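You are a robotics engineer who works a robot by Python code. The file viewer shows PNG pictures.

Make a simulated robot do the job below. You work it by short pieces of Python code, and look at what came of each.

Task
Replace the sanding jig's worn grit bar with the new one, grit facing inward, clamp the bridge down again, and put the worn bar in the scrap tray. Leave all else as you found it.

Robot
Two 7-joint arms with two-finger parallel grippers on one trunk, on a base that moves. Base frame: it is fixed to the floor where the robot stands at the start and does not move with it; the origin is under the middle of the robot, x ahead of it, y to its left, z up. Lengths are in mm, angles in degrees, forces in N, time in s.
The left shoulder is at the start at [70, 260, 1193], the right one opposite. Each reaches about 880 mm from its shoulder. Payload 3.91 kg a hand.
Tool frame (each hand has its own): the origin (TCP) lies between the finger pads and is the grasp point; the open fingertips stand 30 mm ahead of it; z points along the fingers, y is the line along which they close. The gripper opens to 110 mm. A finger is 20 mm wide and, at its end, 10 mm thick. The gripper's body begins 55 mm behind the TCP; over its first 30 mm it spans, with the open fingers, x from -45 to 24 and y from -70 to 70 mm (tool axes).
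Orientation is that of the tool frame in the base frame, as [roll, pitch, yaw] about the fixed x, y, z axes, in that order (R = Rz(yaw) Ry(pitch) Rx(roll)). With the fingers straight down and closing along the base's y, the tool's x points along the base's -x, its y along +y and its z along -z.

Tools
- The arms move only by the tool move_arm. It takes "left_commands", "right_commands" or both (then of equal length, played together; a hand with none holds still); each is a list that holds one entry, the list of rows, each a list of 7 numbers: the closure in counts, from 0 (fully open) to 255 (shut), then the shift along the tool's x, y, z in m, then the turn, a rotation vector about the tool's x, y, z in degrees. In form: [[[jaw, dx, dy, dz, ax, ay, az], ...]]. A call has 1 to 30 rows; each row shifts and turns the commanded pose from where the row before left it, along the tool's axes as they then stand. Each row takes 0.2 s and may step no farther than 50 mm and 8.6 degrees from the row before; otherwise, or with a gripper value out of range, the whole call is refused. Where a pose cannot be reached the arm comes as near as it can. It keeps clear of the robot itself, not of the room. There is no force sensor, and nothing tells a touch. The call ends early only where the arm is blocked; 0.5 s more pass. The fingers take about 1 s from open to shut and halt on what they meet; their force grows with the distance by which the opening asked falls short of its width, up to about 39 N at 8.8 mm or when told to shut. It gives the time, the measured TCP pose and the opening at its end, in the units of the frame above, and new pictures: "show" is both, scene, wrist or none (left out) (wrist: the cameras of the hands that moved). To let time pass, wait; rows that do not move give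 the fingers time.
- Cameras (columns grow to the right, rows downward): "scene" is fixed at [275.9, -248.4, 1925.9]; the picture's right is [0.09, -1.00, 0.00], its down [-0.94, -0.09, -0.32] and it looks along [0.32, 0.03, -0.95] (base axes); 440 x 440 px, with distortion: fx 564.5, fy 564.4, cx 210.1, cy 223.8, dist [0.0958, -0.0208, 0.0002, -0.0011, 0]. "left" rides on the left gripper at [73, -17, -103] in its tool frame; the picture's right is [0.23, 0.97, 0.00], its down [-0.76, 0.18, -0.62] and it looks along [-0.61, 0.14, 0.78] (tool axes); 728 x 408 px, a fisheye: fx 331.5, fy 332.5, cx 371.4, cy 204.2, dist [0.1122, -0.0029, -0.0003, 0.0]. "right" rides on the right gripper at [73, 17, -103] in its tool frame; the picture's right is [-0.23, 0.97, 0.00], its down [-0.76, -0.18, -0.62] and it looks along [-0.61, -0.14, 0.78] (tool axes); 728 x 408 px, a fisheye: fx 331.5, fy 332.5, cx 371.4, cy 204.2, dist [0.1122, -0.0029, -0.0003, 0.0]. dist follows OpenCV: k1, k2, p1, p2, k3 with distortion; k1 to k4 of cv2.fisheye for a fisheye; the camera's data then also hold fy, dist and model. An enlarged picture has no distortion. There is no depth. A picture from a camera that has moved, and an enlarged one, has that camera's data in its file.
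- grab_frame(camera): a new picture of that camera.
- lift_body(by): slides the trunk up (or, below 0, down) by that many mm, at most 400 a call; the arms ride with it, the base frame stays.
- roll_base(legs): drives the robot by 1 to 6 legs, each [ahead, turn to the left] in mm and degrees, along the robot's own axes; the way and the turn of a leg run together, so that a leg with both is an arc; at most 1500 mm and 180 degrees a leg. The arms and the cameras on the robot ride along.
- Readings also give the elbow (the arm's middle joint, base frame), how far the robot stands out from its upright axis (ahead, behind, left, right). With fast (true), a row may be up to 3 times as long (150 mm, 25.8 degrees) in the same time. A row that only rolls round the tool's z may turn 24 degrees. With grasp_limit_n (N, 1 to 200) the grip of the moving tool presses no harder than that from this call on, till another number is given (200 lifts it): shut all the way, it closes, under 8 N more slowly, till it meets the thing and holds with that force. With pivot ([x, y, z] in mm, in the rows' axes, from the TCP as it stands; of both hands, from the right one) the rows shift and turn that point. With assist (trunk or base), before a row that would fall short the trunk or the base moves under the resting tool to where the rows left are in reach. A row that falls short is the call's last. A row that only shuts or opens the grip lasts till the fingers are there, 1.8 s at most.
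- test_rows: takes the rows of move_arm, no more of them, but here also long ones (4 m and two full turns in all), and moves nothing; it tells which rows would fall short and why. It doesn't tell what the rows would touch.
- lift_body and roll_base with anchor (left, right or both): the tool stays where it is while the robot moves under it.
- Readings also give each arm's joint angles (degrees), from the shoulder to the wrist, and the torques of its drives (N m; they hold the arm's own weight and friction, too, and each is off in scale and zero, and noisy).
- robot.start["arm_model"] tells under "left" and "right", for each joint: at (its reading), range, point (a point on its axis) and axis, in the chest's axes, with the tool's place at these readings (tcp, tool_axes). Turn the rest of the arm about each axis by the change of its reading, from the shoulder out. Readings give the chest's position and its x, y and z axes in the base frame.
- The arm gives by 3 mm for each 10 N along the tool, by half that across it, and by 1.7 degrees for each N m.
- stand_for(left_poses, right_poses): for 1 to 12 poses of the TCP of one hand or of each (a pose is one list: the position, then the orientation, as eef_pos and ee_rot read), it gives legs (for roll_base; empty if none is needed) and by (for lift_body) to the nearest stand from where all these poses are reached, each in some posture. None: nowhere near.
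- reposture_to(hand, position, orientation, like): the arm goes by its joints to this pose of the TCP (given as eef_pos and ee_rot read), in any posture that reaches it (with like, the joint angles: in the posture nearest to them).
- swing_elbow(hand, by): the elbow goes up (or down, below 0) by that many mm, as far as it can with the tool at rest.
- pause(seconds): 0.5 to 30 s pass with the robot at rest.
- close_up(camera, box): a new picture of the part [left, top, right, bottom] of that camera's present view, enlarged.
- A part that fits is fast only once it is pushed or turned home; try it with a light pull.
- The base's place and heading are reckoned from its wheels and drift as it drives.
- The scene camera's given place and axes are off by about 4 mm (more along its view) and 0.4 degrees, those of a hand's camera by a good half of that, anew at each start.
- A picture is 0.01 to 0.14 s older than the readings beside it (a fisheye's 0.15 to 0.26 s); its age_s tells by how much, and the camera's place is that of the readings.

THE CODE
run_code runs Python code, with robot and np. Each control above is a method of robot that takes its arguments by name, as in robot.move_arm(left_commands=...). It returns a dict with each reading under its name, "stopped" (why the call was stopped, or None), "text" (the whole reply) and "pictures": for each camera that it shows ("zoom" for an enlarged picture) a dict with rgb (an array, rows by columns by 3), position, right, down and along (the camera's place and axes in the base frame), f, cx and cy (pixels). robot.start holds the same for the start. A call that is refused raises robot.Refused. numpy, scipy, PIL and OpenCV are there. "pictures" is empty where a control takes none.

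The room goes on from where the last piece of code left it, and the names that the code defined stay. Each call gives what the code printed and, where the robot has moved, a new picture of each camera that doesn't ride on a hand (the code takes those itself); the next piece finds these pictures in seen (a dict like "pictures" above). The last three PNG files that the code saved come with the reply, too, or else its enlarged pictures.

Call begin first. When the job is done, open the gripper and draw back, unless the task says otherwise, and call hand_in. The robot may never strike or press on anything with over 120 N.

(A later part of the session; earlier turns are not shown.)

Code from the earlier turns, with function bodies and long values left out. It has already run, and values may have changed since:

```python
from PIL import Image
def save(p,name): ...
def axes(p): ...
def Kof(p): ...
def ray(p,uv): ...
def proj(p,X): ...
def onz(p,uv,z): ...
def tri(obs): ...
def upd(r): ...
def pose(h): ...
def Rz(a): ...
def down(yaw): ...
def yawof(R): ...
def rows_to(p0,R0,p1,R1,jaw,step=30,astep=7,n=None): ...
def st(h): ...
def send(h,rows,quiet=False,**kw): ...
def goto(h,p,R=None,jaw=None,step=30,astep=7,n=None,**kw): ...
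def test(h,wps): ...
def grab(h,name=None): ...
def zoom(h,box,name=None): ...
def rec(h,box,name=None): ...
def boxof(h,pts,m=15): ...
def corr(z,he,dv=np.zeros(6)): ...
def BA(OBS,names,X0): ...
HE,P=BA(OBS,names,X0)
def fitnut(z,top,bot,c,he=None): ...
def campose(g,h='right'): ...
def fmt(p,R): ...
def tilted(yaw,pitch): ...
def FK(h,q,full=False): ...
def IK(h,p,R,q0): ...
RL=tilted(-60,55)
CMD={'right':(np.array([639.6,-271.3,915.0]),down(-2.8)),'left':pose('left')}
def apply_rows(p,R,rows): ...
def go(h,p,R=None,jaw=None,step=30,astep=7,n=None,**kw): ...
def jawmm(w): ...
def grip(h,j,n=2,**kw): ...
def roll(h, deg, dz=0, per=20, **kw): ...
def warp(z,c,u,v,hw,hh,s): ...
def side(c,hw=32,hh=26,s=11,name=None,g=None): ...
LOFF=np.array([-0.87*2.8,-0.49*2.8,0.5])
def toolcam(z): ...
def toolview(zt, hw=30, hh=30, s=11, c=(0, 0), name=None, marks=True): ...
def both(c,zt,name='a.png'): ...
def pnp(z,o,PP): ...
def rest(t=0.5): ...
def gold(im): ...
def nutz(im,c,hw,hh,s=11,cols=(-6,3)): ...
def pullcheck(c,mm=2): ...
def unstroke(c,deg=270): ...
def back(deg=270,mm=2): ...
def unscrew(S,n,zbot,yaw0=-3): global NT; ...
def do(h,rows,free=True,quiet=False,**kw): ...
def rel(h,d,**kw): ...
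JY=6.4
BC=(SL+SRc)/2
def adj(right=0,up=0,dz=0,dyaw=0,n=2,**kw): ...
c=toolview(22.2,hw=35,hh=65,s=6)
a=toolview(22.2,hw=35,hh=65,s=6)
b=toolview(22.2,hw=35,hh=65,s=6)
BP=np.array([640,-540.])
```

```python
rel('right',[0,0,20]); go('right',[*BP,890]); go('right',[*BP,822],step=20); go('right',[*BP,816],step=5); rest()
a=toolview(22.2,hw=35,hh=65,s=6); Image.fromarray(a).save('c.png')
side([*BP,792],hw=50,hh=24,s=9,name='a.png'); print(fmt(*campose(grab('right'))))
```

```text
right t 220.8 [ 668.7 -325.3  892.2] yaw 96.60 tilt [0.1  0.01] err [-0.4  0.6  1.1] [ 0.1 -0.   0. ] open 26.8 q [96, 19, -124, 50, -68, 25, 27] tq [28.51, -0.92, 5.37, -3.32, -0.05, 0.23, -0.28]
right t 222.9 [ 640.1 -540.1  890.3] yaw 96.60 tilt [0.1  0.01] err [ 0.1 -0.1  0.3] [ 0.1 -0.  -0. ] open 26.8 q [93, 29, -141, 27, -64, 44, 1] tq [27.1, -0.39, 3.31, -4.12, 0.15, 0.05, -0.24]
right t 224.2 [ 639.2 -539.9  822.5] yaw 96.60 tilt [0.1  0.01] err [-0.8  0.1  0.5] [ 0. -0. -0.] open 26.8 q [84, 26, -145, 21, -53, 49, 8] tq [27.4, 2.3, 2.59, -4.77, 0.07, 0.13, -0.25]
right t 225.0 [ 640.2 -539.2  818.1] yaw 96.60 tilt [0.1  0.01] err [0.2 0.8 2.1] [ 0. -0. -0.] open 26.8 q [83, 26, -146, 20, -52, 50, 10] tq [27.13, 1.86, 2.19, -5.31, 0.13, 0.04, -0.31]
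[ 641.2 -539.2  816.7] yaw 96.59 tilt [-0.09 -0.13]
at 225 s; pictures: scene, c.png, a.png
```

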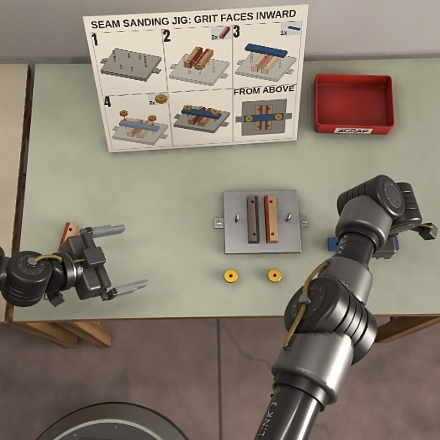

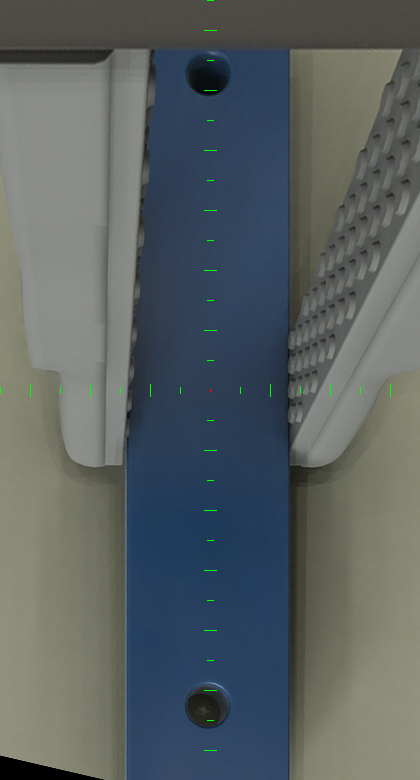

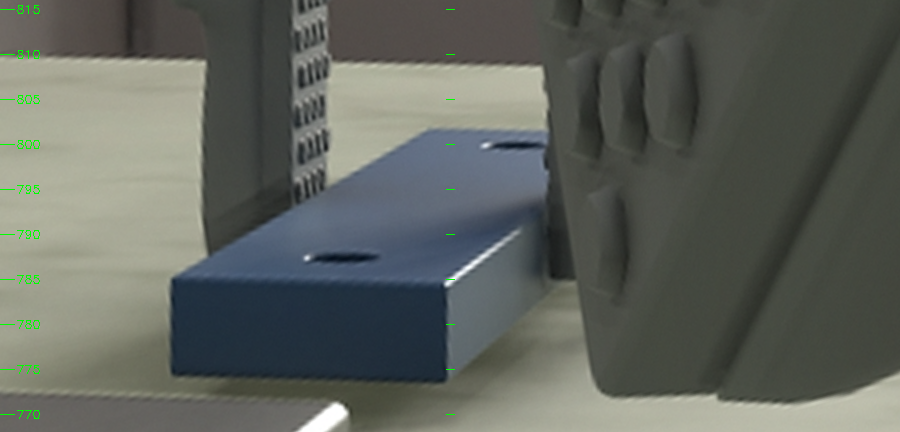

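```python
rel('right',[0,0,-4.6],n=3,free=False); grip('right',255,n=1,quiet=True,free=False)
grip('right',jawmm(50),n=1); rest()
a=toolview(22.2,hw=35,hh=65,s=6)
rel('right',[0,0,30],step=10); go('right',[*BP,890]);
JU=Rz(JY).apply([1,0,0]);JV=Rz(JY).apply([0,1,0])
WH=(P['wn']+P['wf'])/2; print(WH,(P['gn']+P['gf'])/2)
go('right',[WH[0],WH[1],885],down(JY),jaw=jawmm(40));rest()
b=toolview(885-812,hw=60,hh=65,s=6)
Image.fromarray(np.hstack([a,b])).save('c.png')
ZW=rec('right',[200,0,520,260],'a.png')
```

```text
right t 226.3 [ 640.5 -539.8  812. ] yaw 96.60 tilt [ 0.11 -0.09] err [ 0.4 -0.1 -0.1] [-0.1 -0.   0. ] open 26.8 q [82, 25, -147, 19, -51, 50, 11] tq [26.26, 2.03, 2.04, -5.28, 0.16, 0.19, -0.23]
right t 227.2 [ 640.6 -539.1  811.4] yaw 96.50 tilt [ 0.13 -0.29] err [ 0.5  0.6 -0.7] [-0.3 -0.  -0.1] open 49.9 q [82, 25, -147, 19, -50, 51, 11] tq [26.42, 2.31, 1.84, -5.01, 0.15, 0.19, -0.22]
right t 228.8 [ 640.6 -541.4  842.1] yaw 96.50 tilt [ 0.13 -0.29] err [ 0.3 -1.9  0.2] [-0.2 -0.  -0.1] open 49.9 q [86, 27, -143, 23, -57, 46, 6] tq [26.08, 0.89, 2.44, -4.94, 0.23, 0.19, -0.13]
right t 229.6 [ 638.4 -540.7  888.9] yaw 96.60 tilt [ 0.13 -0.29] err [-1.6 -0.7 -1.1] [-0.1 -0.   0.1] open 49.9 q [93, 29, -140, 28, -64, 43, 2] tq [25.94, 0.43, 3.41, -4.41, 0.05, 0.07, -0.22]
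[ 668.32 -305.98  812.08] [ 672.58 -343.75  812.25]
right t 232.6 [ 668.5 -303.4  885.3] yaw 6.30 tilt [0.19 0.12] err [0.2 2.6 0.3] [ 0.1 -0.2 -0.1] open 40.1 q [95, 19, -118, 49, -73, 20, 116] tq [27.19, 0.85, 5.76, -2.1, 0.17, 0.18, -0.18]
at 233 s; pictures: scene, c.png, a.png
```

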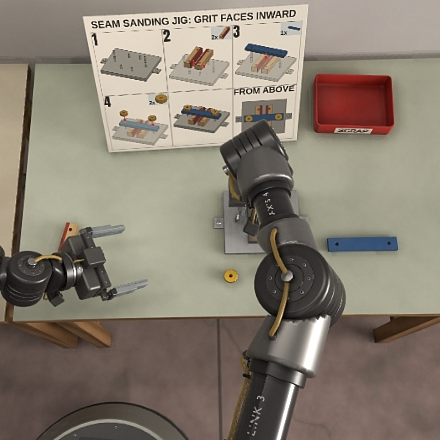

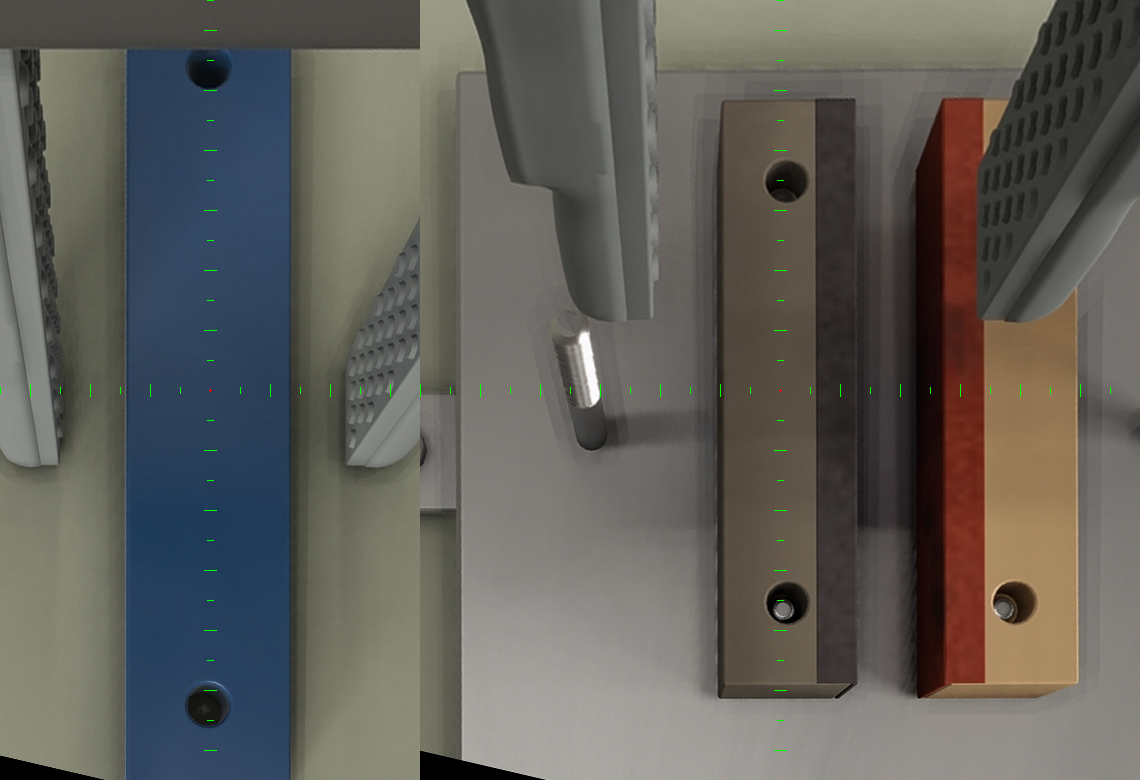

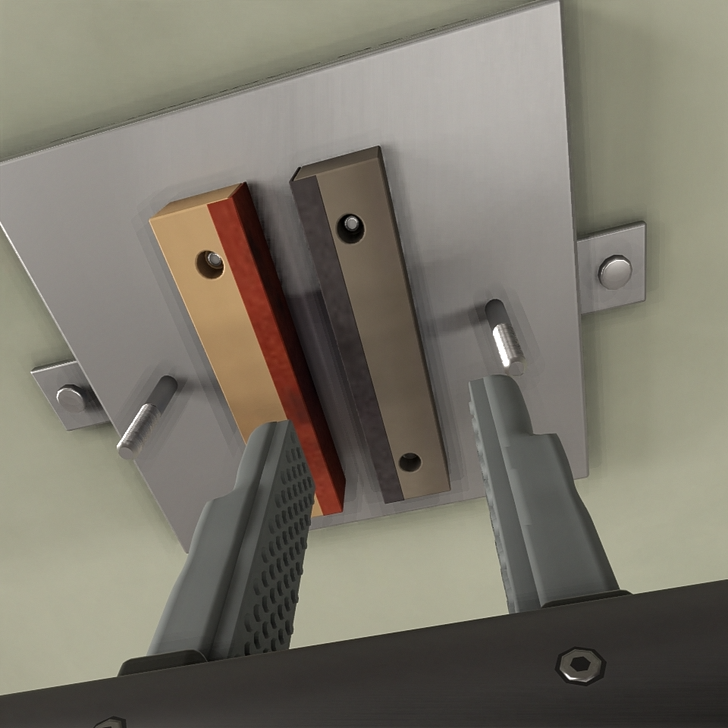

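```python
WC=WH-0.5*JV
go('right',[WC[0],WC[1],880],down(JY+90),jaw=0); go('right',[WC[0],WC[1],852],step=10); rest()
a=toolview(852-812.2,hw=65,hh=40,s=8,name='c.png')
side([WC[0],WC[1],812],hw=65,hh=28,s=8,name='a.png')
```

```text
right t 236.3 [ 670.3 -306.5  880.5] yaw 96.40 tilt [-0.29 -0.13] err [ 1.9 -0.   0.5] [-0.1  0.3 -0. ] open 109.6 q [98, 17, -129, 52, -64, 28, 32] tq [27.99, 0.66, 5.59, -3.33, 0.17, 0.11, -0.22]
right t 237.3 [ 667.7 -308.2  852. ] yaw 96.30 tilt [-0.21  0.08] err [-0.7 -1.7  0. ] [ 0.1  0.1 -0.1] open 109.6 q [94, 17, -128, 50, -63, 26, 31] tq [27.65, 0.97, 5.51, -2.51, 0.13, 0.03, -0.2]
at 238 s; pictures: scene, c.png, a.png
```

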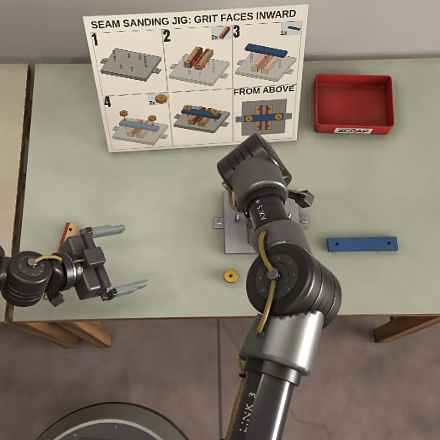

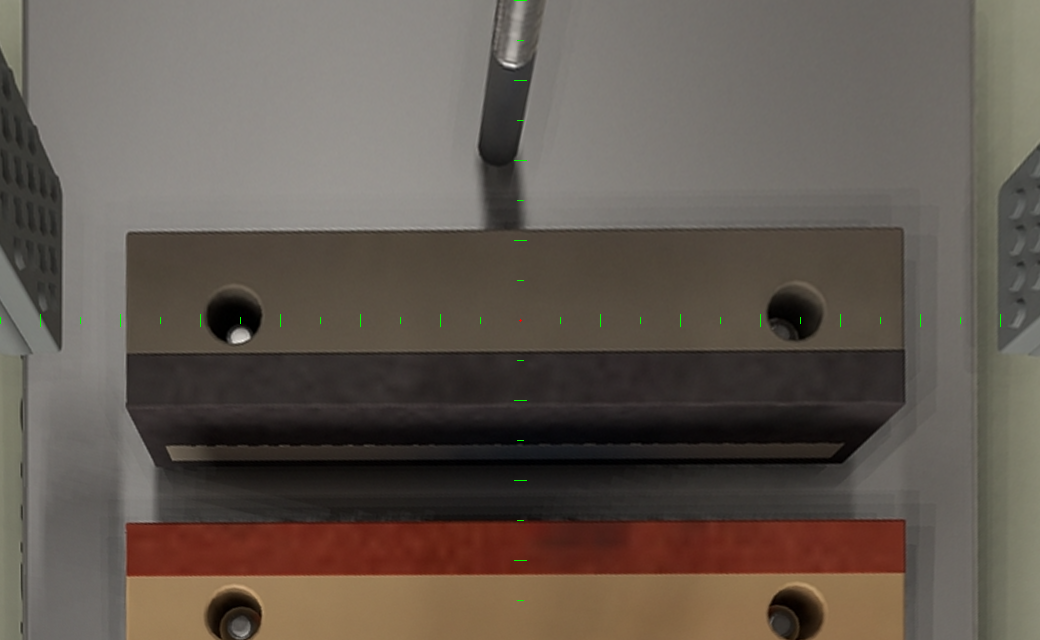

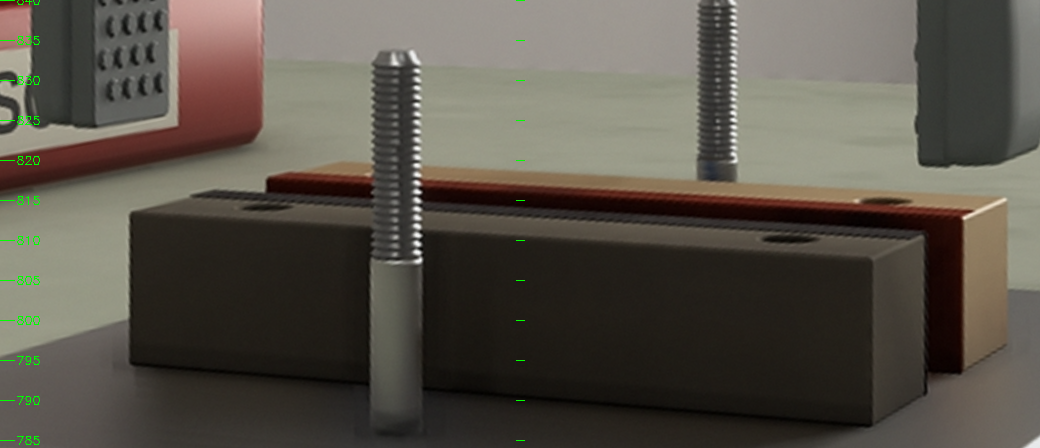

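```python
adj(right=-0.4,up=0.4,dyaw=0.3,dz=-24,n=5); rest()
a=toolview(15.8,hw=62,hh=25,s=8)
grip('right',255,n=1,free=False); rest()
b=toolview(15.8,hw=62,hh=25,s=8); WGR=CMD['right']
rel('right',[0,0,6],step=2,free=False); rest()
c=toolview(15.8,hw=62,hh=25,s=8)
Image.fromarray(np.vstack([a,b,c])).save('c.png')
side([WC[0],WC[1],812],hw=65,hh=28,s=8,name='a.png')
```

```text
right t 239.5 [ 668.3 -305.5  827. ] yaw 96.70 tilt [-0.31  0.06] err [ 0.6  1.2 -1. ] [0.1 0.2 0. ] open 109.6 q [91, 16, -128, 47, -61, 26, 31] tq [28.65, 0.13, 5.2, -2.48, -0.02, 0.04, -0.23]
right t 241.0 [ 668.3 -305.6  827. ] yaw 96.70 tilt [-0.31  0.06] err [ 0.4  0.7 -0.7] [0.  0.1 0. ] open 99.3 q [91, 16, -128, 47, -61, 26, 30] tq [27.91, 0.08, 5.07, -3.11, 0.17, -0.03, -0.21]
right t 242.4 [ 668.5 -306.8  833.9] yaw 96.70 tilt [-0.31  0.06] err [ 0.6 -0.5  0.2] [0.  0.1 0. ] open 99.3 q [92, 16, -128, 48, -62, 26, 30] tq [29.1, 0.41, 5.53, -3.2, 0.14, 0.09, -0.23]
at 243 s; pictures: scene, c.png, a.png
```

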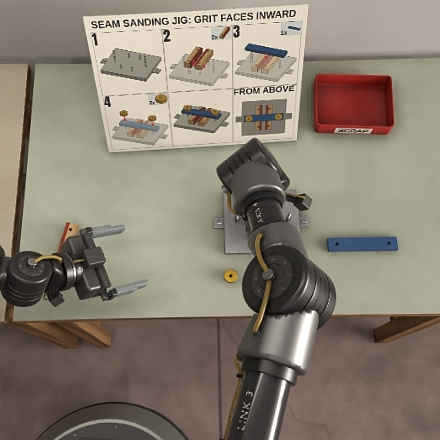

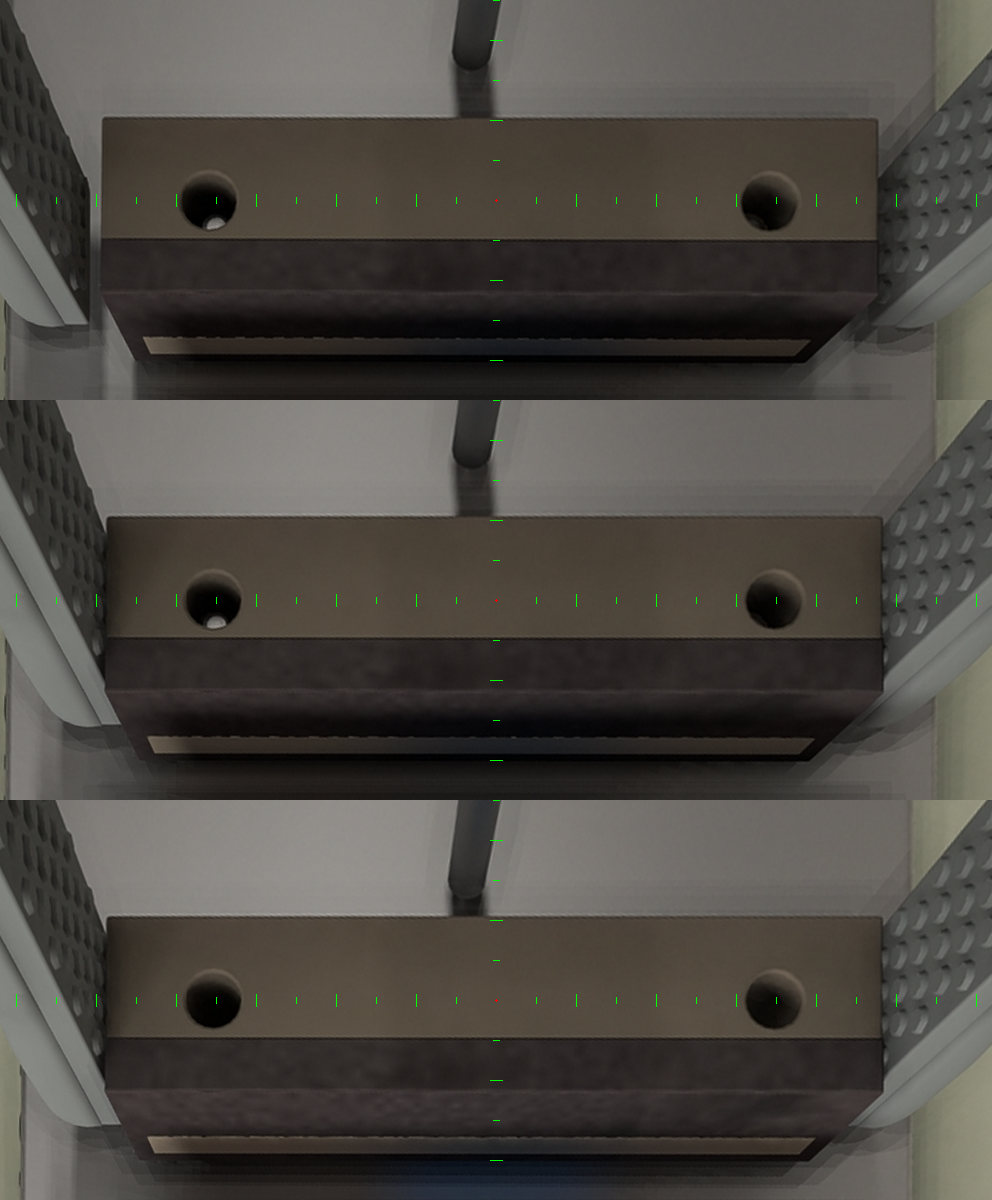

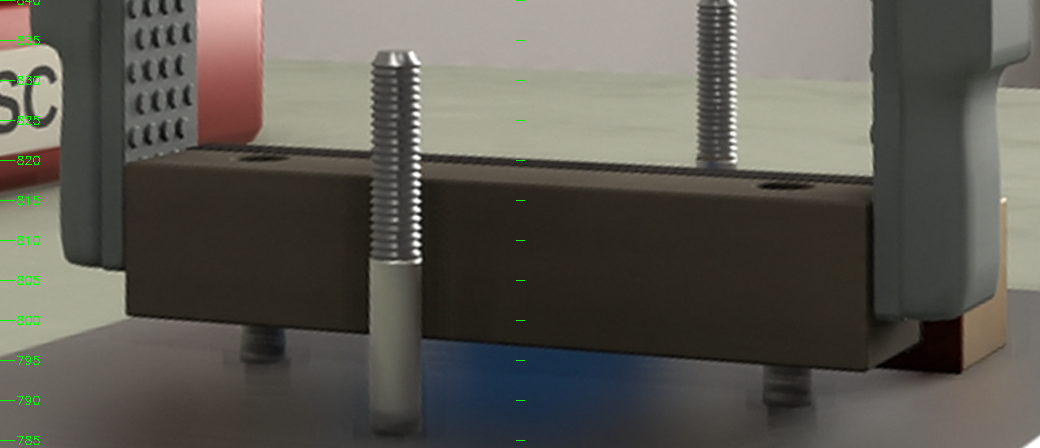

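```python
rel('right',[0,0,11],step=2,free=False); rest()
REFW=toolview(15.8,hw=62,hh=45,s=8,name='c.png'); REFWz=rec('right',[150,0,560,300]); print(fmt(*campose(REFWz)))
REFWs=side([WC[0],WC[1],812],hw=65,hh=28,s=8,name='a.png')
WP=np.array([575,-470.])
test('right',[([WC[0],WC[1],890],down(96.6)),([*WP,890],down(96.6)),([*WP,816],down(96.6))])
```

```text
right t 244.4 [ 668.3 -306.6  844.2] yaw 96.70 tilt [-0.31  0.06] err [ 0.4 -0.3 -0.5] [0.  0.1 0. ] open 99.3 q [93, 17, -128, 49, -63, 26, 31] tq [28.42, 0.18, 5.38, -3.0, -0.02, 0.17, -0.22]
[ 668.4 -307.   845. ] yaw 96.69 tilt [-0.29 -0.11]
every row is in reach
at 245 s; pictures: scene, c.png, a.png
```

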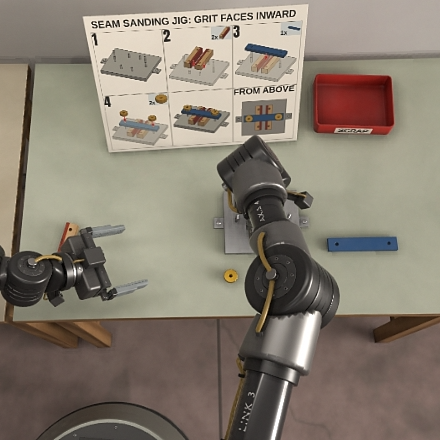

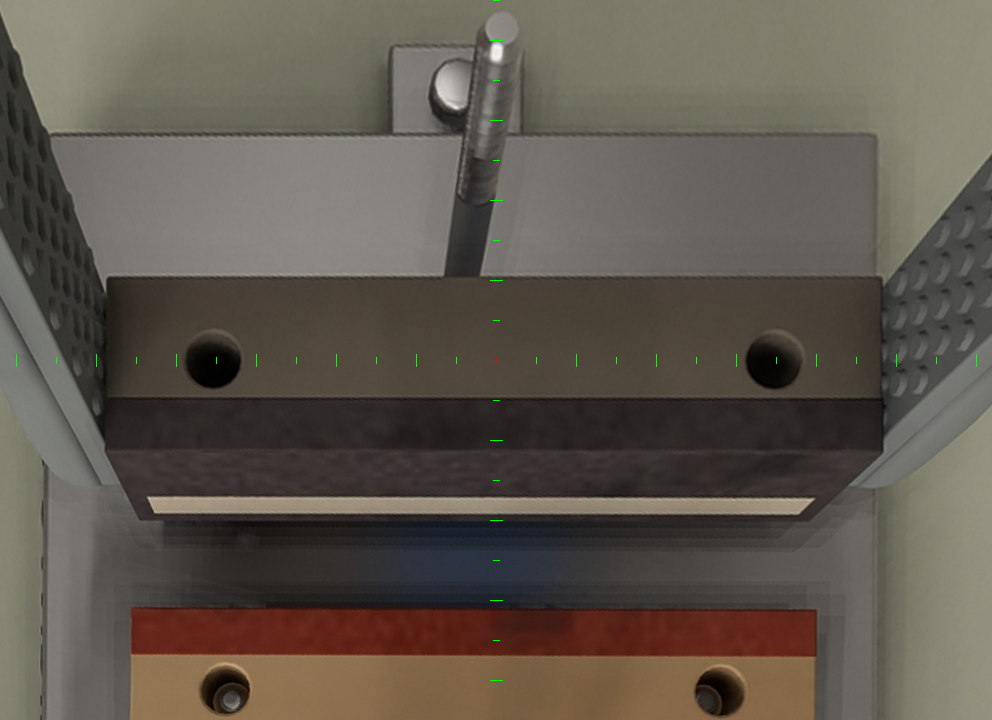

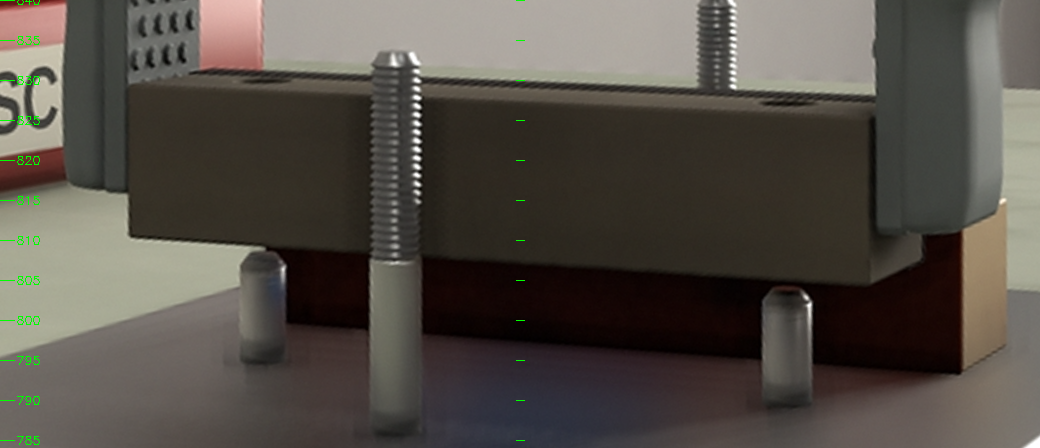

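```python
WP=np.array([562,-530.])
go('right',[WC[0],WC[1],895],step=15); go('right',[*WP,895],down(6.4)); go('right',[*WP,826],step=20); go('right',[*WP,819],step=5); rest()
print(fmt(*campose(grab('right'))))
rel('right',[0,0,-3.4],n=3,free=False); grip('right',255,n=1,quiet=True,free=False)
grip('right',0,n=1); rest(); toolview(15.8,hw=62,hh=25,s=8,name='c.png')
rel('right',[0,0,30],step=10); go('right',[*WP,900])
```

```text
right t 246.0 [ 668.5 -307.2  895.1] yaw 96.70 tilt [-0.31  0.06] err [ 0.1 -0.7  0.1] [0.  0.1 0. ] open 99.3 q [98, 18, -127, 52, -67, 27, 30] tq [27.86, -0.58, 5.58, -3.04, -0.01, 0.17, -0.21]
right t 249.1 [ 561.8 -531.1  895.1] yaw 6.50 tilt [0.29 0.13] err [-0.2 -1.1  0.1] [ 0.1 -0.3  0.1] open 99.3 q [99, 51, -116, 67, -74, 12, 100] tq [21.23, -0.77, 7.04, -0.72, 0.07, 0.05, -0.21]
right t 250.4 [ 561.9 -531.   826.8] yaw 6.60 tilt [0.2  0.02] err [-0.1 -1.   0.8] [-0.  -0.1  0.2] open 99.3 q [89, 49, -115, 62, -66, 11, 99] tq [22.56, 1.59, 7.19, -0.54, 0.18, 0.07, -0.16]
right t 251.4 [ 563.2 -529.5  817.3] yaw 6.50 tilt [0.19 0.12] err [ 1.2  0.5 -1.7] [ 0.1 -0.1  0. ] open 99.3 q [88, 49, -115, 61, -66, 11, 99] tq [21.33, 0.68, 6.25, -1.08, 0.14, 0.19, -0.33]
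[ 563.8 -529.5  818.8] yaw 6.54 tilt [0.15 0.08]
right t 252.6 [ 562.3 -528.4  816.3] yaw 6.60 tilt [0.18 0.22] err [-0.1  1.4  1.3] [ 0.2 -0.   0.1] open 99.3 q [87, 48, -115, 61, -65, 11, 99] tq [21.18, 1.09, 6.31, -1.15, 0.22, 0.04, -0.17]
right t 253.7 [ 562.5 -528.5  816. ] yaw 6.60 tilt [0.18 0.22] err [0.1 1.3 1. ] [ 0.2 -0.   0.1] open 110.2 q [87, 48, -115, 61, -65, 11, 99] tq [22.21, 2.06, 6.78, -0.55, 0.05, 0.1, -0.15]
right t 255.2 [ 560.7 -530.2  844.7] yaw 6.60 tilt [0.19 0.12] err [-1.7 -0.8 -0.7] [ 0.  -0.   0.1] open 110.2 q [91, 50, -114, 64, -69, 11, 99] tq [22.28, 0.74, 7.21, -0.6, 0.01, 0.08, -0.28]
right t 256.1 [ 562.6 -530.6  900.4] yaw 6.60 tilt [0.19 0.12] err [ 0.6 -0.6  0.4] [ 0.  -0.   0.1] open 110.2 q [99, 51, -116, 67, -74, 13, 100] tq [20.98, -1.41, 7.13, -1.05, 0.05, 0.13, -0.2]
at 256 s; pictures: scene, c.png
```

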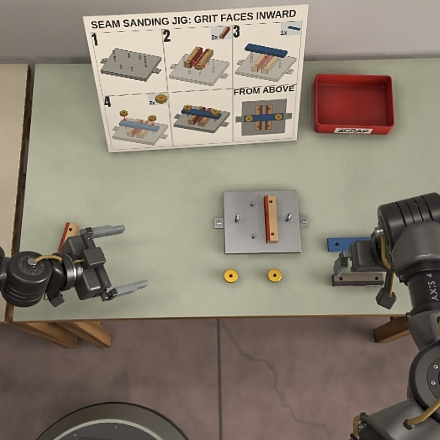

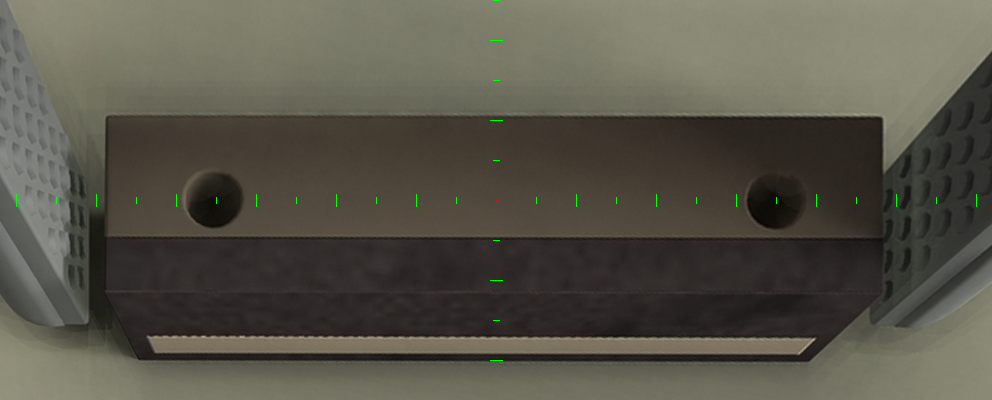

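```python
LSIDE=CMD['left']=(np.array([540,-55,870.]),RL)
test('left',[([540,-50,960],RL),([540,150,1020],RL),([540,340,1020],RL)])
NB=np.array([575.5,73.])
test('right',[([562,-300,930],down(90)),([570,-100,930],down(180)),([*NB,900],down(263.3)),([*NB,816],down(263.3))])
```

```text
every row is in reach
right hand would fall short: row 3, 4 (row 3: the arm would meet the other arm; short by 70.0 mm and 33.0 degrees; the last pose is in reach with the trunk moved by -50.0 mm; with assist the robot looks for a place from which the rows are in reach)
at 256 s; pictures: scene
```

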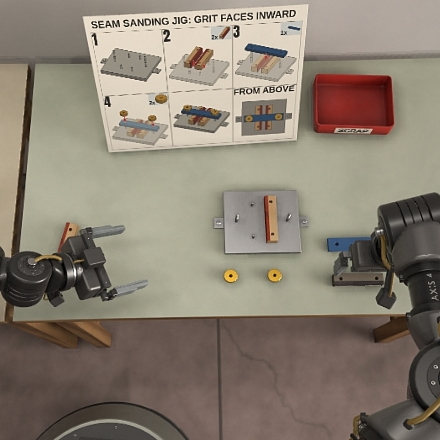

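```python
go('left',[540,-50,960],RL);go('left',[540,150,1020],RL);go('left',[540,340,1020],RL)
test('right',[([562,-300,930],down(90)),([570,-100,930],down(180)),([*NB,900],down(263.3)),([*NB,816],down(263.3))])
```

```text
left t 257.3 [540.2 -49.7 958.2] yaw -60.14 tilt [ 23.46 -40.72] err [ 0.2  0.3 -1.8] [-0.  -0.1 -0.1] open 110.3 q [71, 22, -78, 109, -41, -30, 91] tq [21.72, -1.45, 9.47, 3.43, 1.59, -0.03, 0.16]
left t 259.2 [ 541.2  149.7 1019.8] yaw -59.91 tilt [ 23.42 -40.74] err [ 1.2 -0.3 -0.2] [-0.2  0.2  0.1] open 110.3 q [74, 52, -70, 120, -45, -8, 90] tq [18.62, 0.8, 8.96, 1.85, 1.69, -0.15, 0.16]
left t 261.2 [ 539.9  339.7 1019.3] yaw -60.06 tilt [ 23.2 -40.8] err [-0.1 -0.3 -0.7] [-0.2  0.4 -0.1] open 110.3 q [70, 73, -67, 108, -44, 19, 71] tq [14.8, 3.88, 9.44, 2.12, 1.54, 0.13, 0.16]
right hand would fall short: row 4 (row 4: joint 2 at its end (1 is at the shoulder); short by 16.0 mm and 0.0 degrees; the last pose is in reach with the trunk moved by -50.0 mm; with assist the robot looks for a place from which the rows are in reach)
at 261 s; pictures: scene
```

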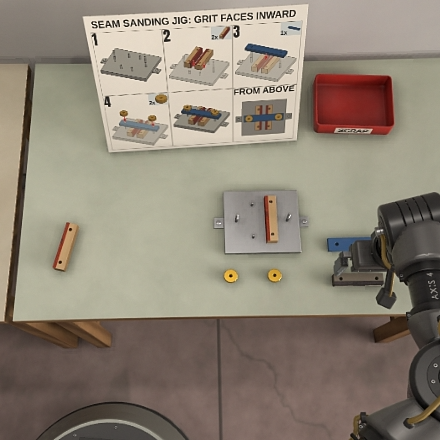

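```python
go('right',[575,-400,1000],down(60))
upd(robot.lift_body(by=-70)); rest()
for h in('left','right'): CMD[h]=pose(h); st(h)
test('right',[([575,-300,930],down(90)),([570,-100,930],down(180)),([*NB,900],down(263.3)),([*NB,816],down(263.3)),([*NB,900],down(263.3)),([570,-100,930],down(180)),([*WC[:2],890],down(96.7)),([*WC[:2],826],down(96.7))])
```

```text
right t 263.4 [ 574.5 -399.7  999.3] yaw 59.70 tilt [ 0.26 -0.15] err [-0.5  0.3 -0.7] [-0.2 -0.3 -0.3] open 110.2 q [116, 40, -124, 84, -75, 21, 71] tq [22.37, -3.39, 7.92, -2.29, 0.1, 0.15, -0.25]
left t 265.3 p [540.3 341.4 948.7] yaw -59.9 tilt [ 23.37 -40.7 ] open 110.3 q [72.4, 73.2, -70.4, 107.7, -43.2, 19.0, 71.2] tq [14.11, 3.32, 9.43, 1.81, 1.64, 0.2, 0.13] stopped None
right t 265.3 p [ 574.9 -399.9  929.5] yaw 59.6 tilt [ 0.09 -0.05] open 110.2 q [115.4, 40.2, -124.6, 83.8, -74.6, 20.7, 70.9] tq [22.68, -3.74, 7.84, -1.95, 0.08, 0.1, -0.26] stopped None
every row is in reach
at 265 s; pictures: scene
```

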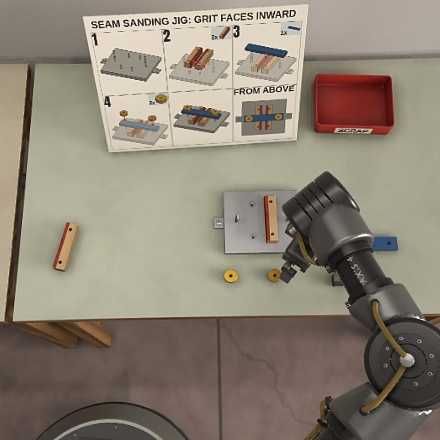

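```python
go('right',[575,-300,930],down(90));go('right',[570,-100,930],down(180));go('right',[*NB,900],down(263.3));go('right',[*NB,848],down(263.3),step=15);rest()
toolview(848-800.5,hw=65,hh=35,s=8,name='c.png')
```

```text
right t 266.8 [ 574.1 -300.   929.7] yaw 90.30 tilt [-0.2  0.1] err [-0.9 -0.  -0.3] [0.1 0.2 0.3] open 110.2 q [114, 32, -121, 90, -72, 21, 55] tq [24.02, -1.64, 7.72, -2.0, 0.24, 0.17, -0.23]
right t 270.0 [569.4 -99.1 929.5] yaw -179.60 tilt [0.1 0.1] err [-0.6  0.9 -0.5] [ 0.1 -0.1  0.4] open 110.2 q [117, 6, -125, 87, -60, 28, -10] tq [24.76, 2.44, 7.19, -2.78, 0.16, 0.07, -0.18]
right t 272.9 [573.5  73.9 898.1] yaw -96.30 tilt [-0.12 -0.19] err [-2.   0.9 -1.9] [-0.2  0.1  0.4] open 110.2 q [110, -21, -129, 58, -58, 39, -90] tq [24.35, 5.3, 4.91, -3.84, 0.12, 0.05, -0.23]
right t 274.1 [576.   73.1 848.3] yaw -96.40 tilt [-0.12 -0.19] err [0.5 0.1 0.3] [-0.2  0.1  0.3] open 110.2 q [103, -21, -128, 54, -60, 34, -94] tq [24.51, 3.71, 5.46, -3.33, 0.19, 0.02, -0.18]
at 275 s; pictures: scene, c.png
```

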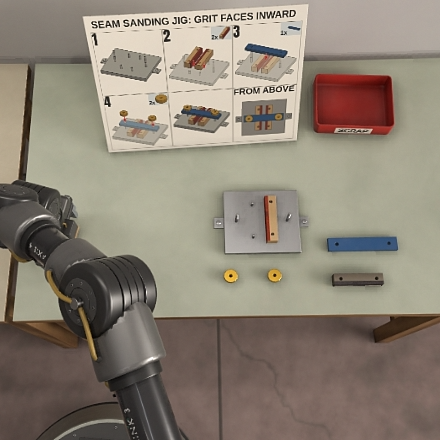

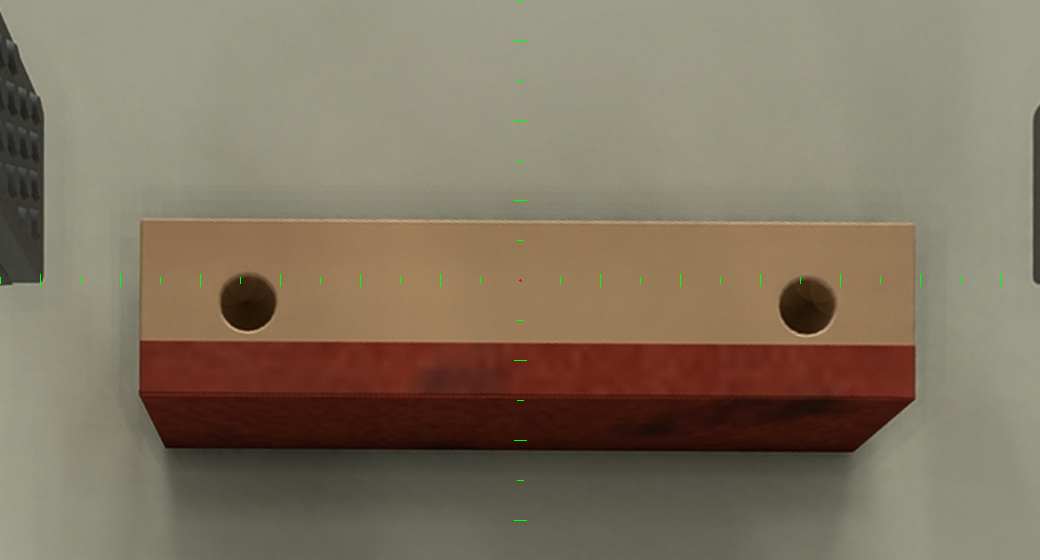

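```python
adj(right=1.2,up=-2.7,dyaw=-0.4,dz=-14,n=4); rest()
a=toolview(CMD['right'][0][2]-800.5,hw=62,hh=25,s=8)
adj(dz=816.2-CMD['right'][0][2],n=5); rest()
b=toolview(15.8,hw=62,hh=25,s=8)
Image.fromarray(np.vstack([a,b])).save('c.png')
```

```text
right t 275.7 [575.1  73.7 834.9] yaw -97.00 tilt [-0.12 -0.19] err [ 0.3 -2.2  0.8] [-0.1  0.1  0. ] open 110.2 q [101, -22, -128, 53, -60, 33, -93] tq [24.58, 2.73, 5.32, -3.92, 0.17, 0.07, -0.2]
right t 277.6 [574.3  75.4 815.8] yaw -96.90 tilt [-0.22 -0.17] err [-0.6  0.3 -0.4] [-0.1  0.2  0.1] open 110.2 q [99, -22, -128, 51, -61, 31, -95] tq [23.94, 2.92, 4.85, -3.04, 0.14, 0.05, -0.22]
at 278 s; pictures: scene, c.png
```

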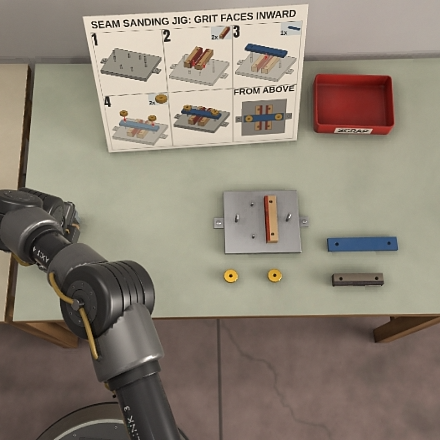

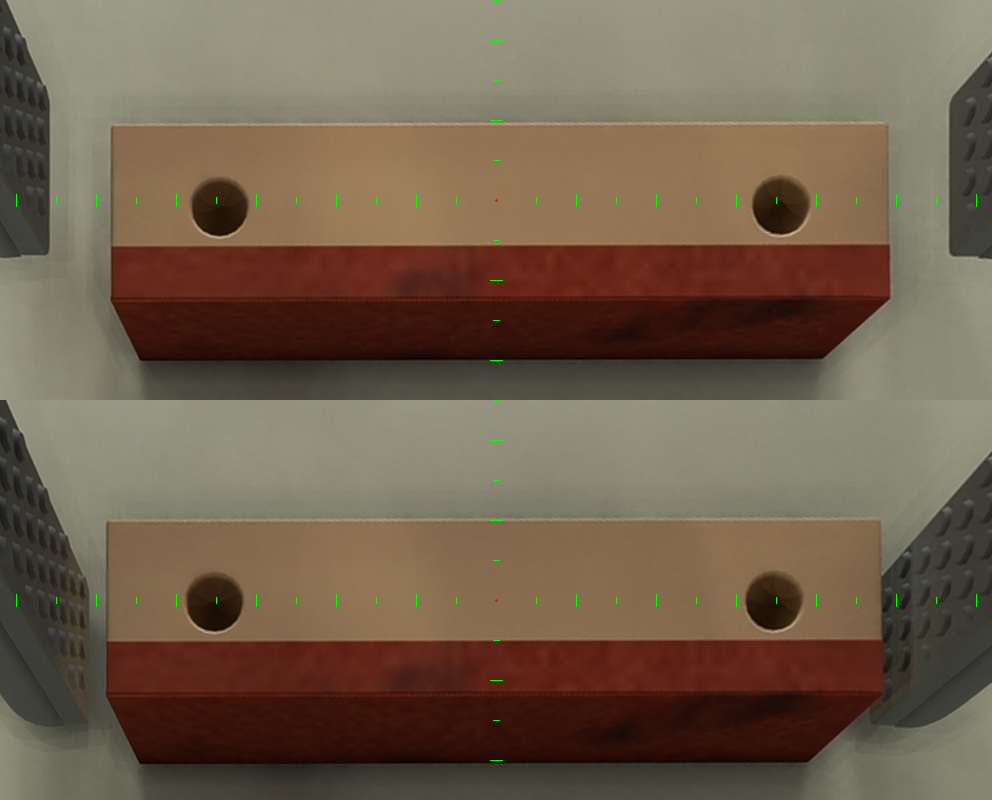

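```python
grip('right',255,n=1,free=False); rel('right',[0,0,20],step=7); rest()
a=toolview(15.8,hw=62,hh=25,s=8,name='c.png')
go('right',[*NB,900]);go('right',[575,-100,930],down(180));go('right',[650,-280,910],down(110));go('right',[668.3,-306.6,890],down(96.7))
wp=[([540,150,980],RL),([540,-50,950],RL),([540,-55,870],RL)]
test('left',wp)
```

```text
right t 279.0 [574.7  75.  815.9] yaw -96.90 tilt [-0.22 -0.17] err [ 0.  -0.2 -0.2] [-0.1  0.1  0.1] open 99.2 q [99, -22, -128, 51, -61, 31, -95] tq [24.03, 3.11, 4.77, -3.42, 0.05, 0.21, -0.3]
right t 280.0 [574.2  77.2 836.3] yaw -96.90 tilt [-0.12 -0.19] err [-0.5  2.   0.2] [-0.1  0.   0.1] open 99.2 q [101, -21, -126, 52, -62, 32, -95] tq [24.3, 3.2, 5.11, -3.71, 0.07, 0.25, -0.23]
right t 281.5 [575.6  72.3 900.6] yaw -96.90 tilt [-0.22 -0.17] err [ 0.1 -0.7  0.6] [-0.   0.1  0.1] open 99.2 q [108, -20, -124, 54, -65, 37, -96] tq [24.16, 4.34, 5.18, -4.36, 0.0, 0.24, -0.23]
right t 284.5 [573.6 -99.6 929.5] yaw 179.80 tilt [ 0.1 -0. ] err [-1.4  0.4 -0.5] [-0.  -0.1 -0.2] open 99.2 q [111, 8, -115, 83, -71, 23, -16] tq [25.06, 1.38, 7.4, -2.68, -0.05, 0.17, -0.24]
right t 286.9 [ 649.3 -280.9  910.2] yaw 109.90 tilt [0.25 0.2 ] err [-0.7 -0.9  0.2] [ 0.2 -0.2 -0.1] open 99.2 q [106, 21, -119, 63, -76, 24, 21] tq [27.06, 0.19, 6.6, -1.69, 0.12, 0.12, -0.19]
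right t 287.8 [ 668.2 -307.   889.2] yaw 96.80 tilt [0.17 0.22] err [-0.1 -0.4 -0.8] [ 0.2 -0.2  0.1] open 99.2 q [102, 19, -120, 52, -76, 25, 26] tq [28.25, 0.24, 6.22, -2.28, 0.23, 0.07, -0.18]
every row is in reach
at 288 s; pictures: scene, c.png
```

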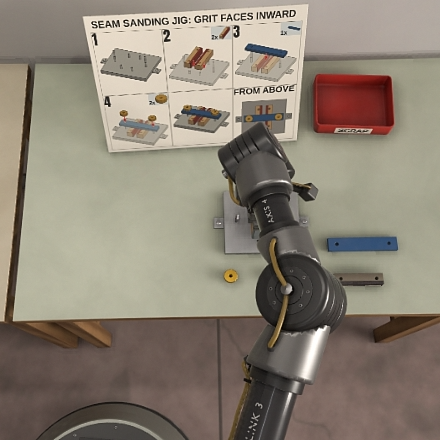

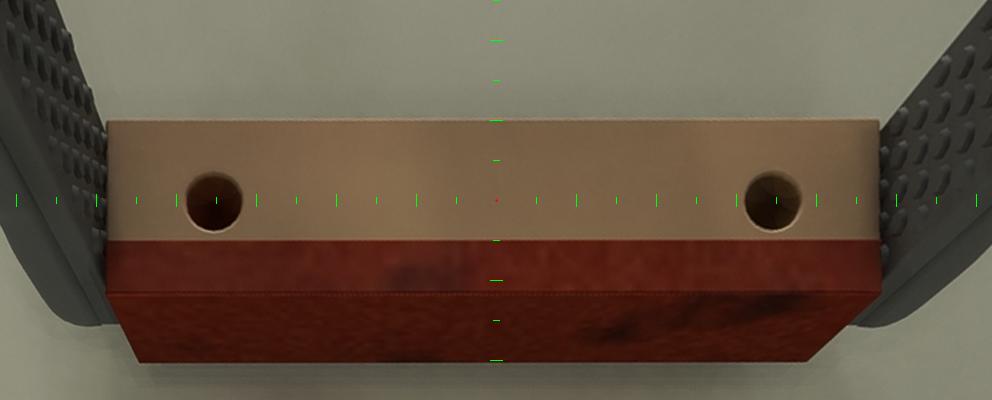

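```python
for p_,R_ in wp: go('left',p_,R_)
go('right',[668.3,-306.6,860],down(96.7),step=15);go('right',[668.3,-306.6,846],down(96.7),step=5);rest()
a=toolview(15.8,hw=62,hh=45,s=8); Image.fromarray(a).save('c.png')
Image.fromarray(((a.astype(int)+REFW)//2).astype('u1')).save('b.png')
side([WC[0],WC[1],812],hw=65,hh=28,s=8,name='a.png')
```

```text
left t 289.7 [539.9 148.3 980.8] yaw -60.10 tilt [ 23.45 -40.79] err [-0.1 -1.7  0.8] [-0.2 -0.1 -0.1] open 110.3 q [78, 52, -69, 121, -48, -7, 94] tq [18.37, 0.97, 9.28, 1.79, 1.79, -0.15, 0.13]
left t 291.7 [539.5 -48.8 949.2] yaw -60.10 tilt [ 23.45 -40.79] err [-0.5  1.2 -0.8] [-0.2 -0.1 -0.1] open 110.3 q [79, 22, -77, 112, -48, -28, 102] tq [21.24, -1.26, 9.56, 2.55, 1.75, -0.27, 0.07]
left t 292.7 [540.3 -53.2 869.4] yaw -59.92 tilt [ 23.67 -40.79] err [ 0.3  1.8 -0.6] [-0.3 -0.2  0.1] open 110.3 q [68, 22, -80, 108, -38, -31, 88] tq [20.86, -2.29, 9.13, 3.54, 1.77, -0.13, 0.09]
right t 293.4 [ 667.7 -307.8  859.4] yaw 96.90 tilt [0.17 0.22] err [-0.6 -1.2 -0.6] [ 0.2 -0.2  0.2] open 99.2 q [100, 19, -122, 53, -72, 25, 28] tq [27.13, -0.64, 5.98, -2.72, 0.17, 0.21, -0.24]
right t 294.5 [ 668.7 -306.3  845.8] yaw 96.80 tilt [0.1  0.01] err [ 0.4  0.3 -0.2] [ 0.  -0.1  0.1] open 99.2 q [99, 19, -122, 52, -71, 24, 28] tq [28.23, 0.38, 6.1, -2.2, 0.14, 0.15, -0.23]
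at 295 s; pictures: scene, c.png, b.png, a.png
```

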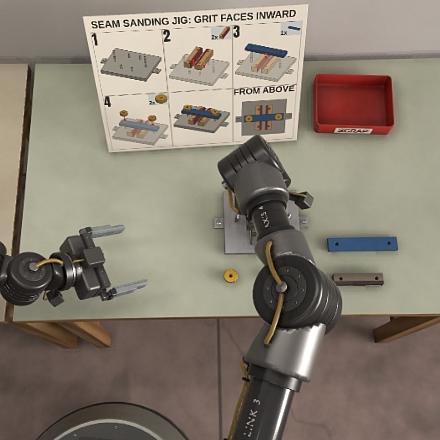

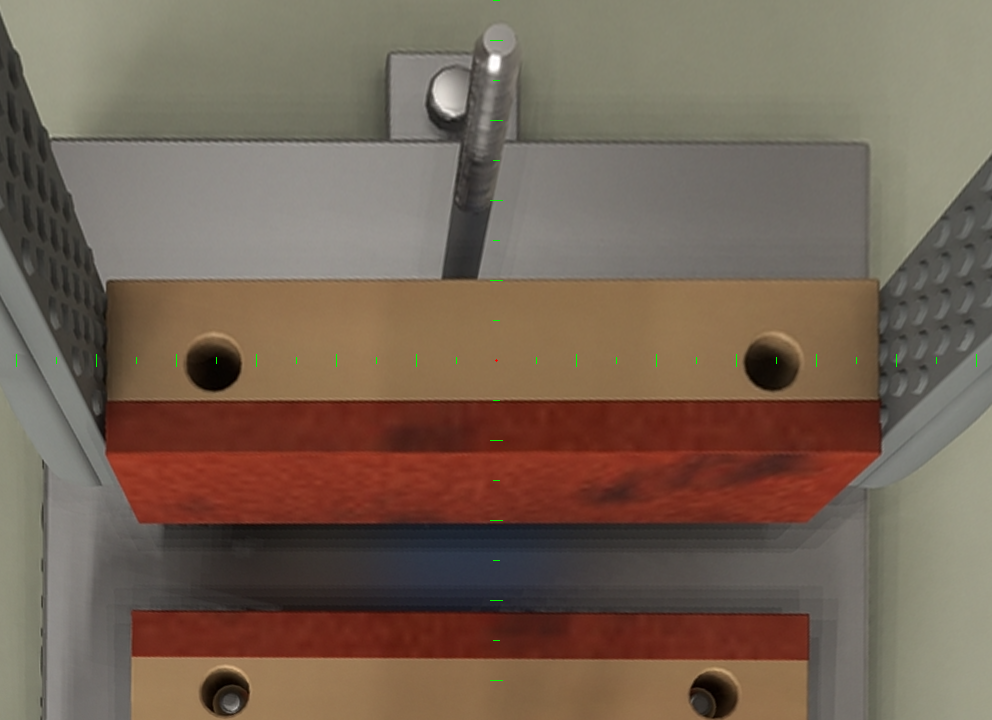

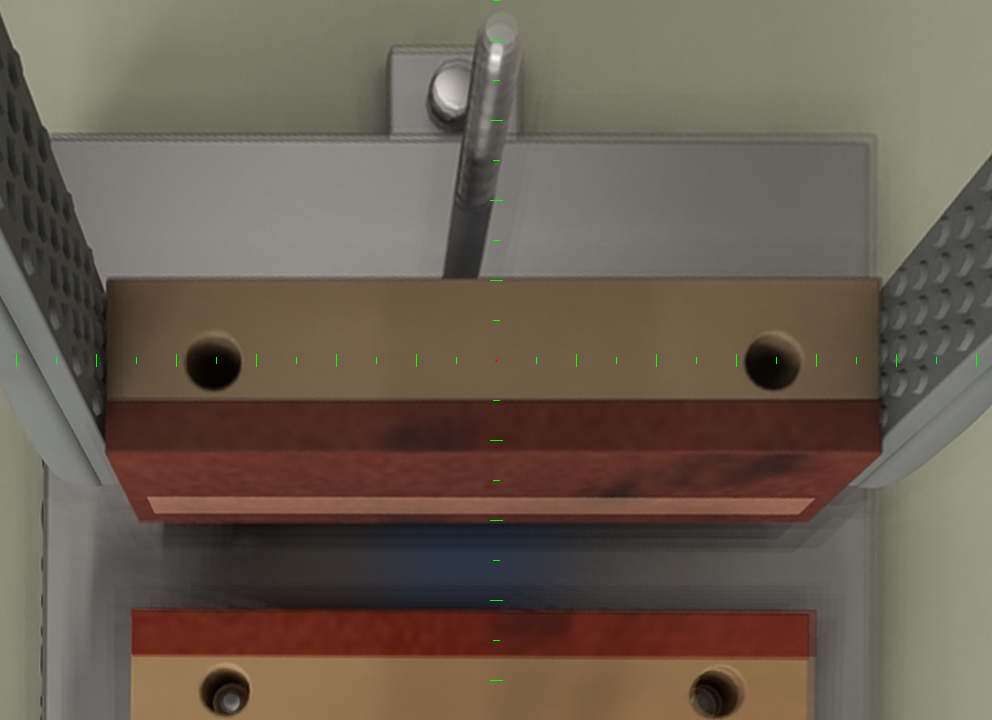

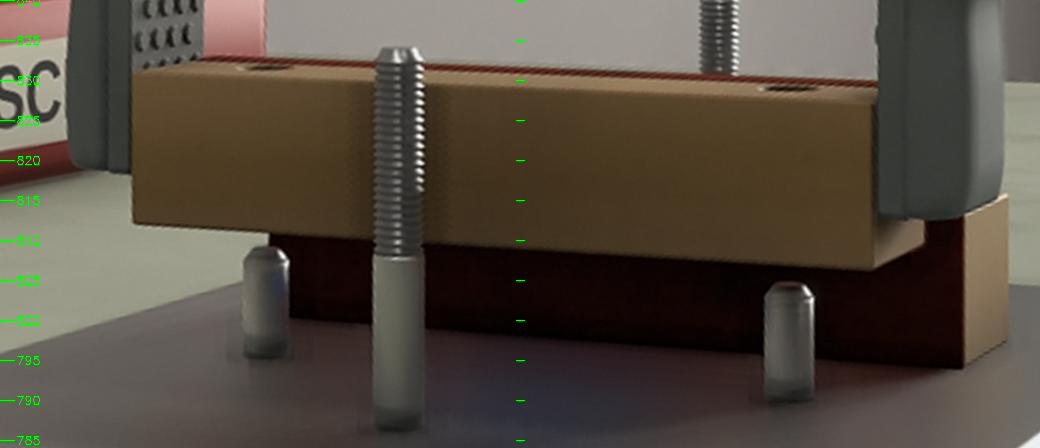

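```python
LOFF=LOFF+np.array([-0.87*0.4,-0.49*0.4,0.5])
adj(dz=-8,dyaw=-0.1,n=6,free=False);rest()
a=toolview(15.8,hw=62,hh=45,s=8,name='c.png')
side([WC[0],WC[1],812],hw=65,hh=28,s=8,name='a.png')
```

```text
right t 296.4 [ 668.  -307.8  837.9] yaw 96.60 tilt [-0. -0.] err [-0.4 -1.3 -0. ] [-0.  0. -0.] open 99.2 q [98, 19, -122, 52, -71, 24, 28] tq [27.59, 0.22, 5.8, -2.66, 0.09, -0.06, -0.2]
at 297 s; pictures: scene, c.png, a.png
```

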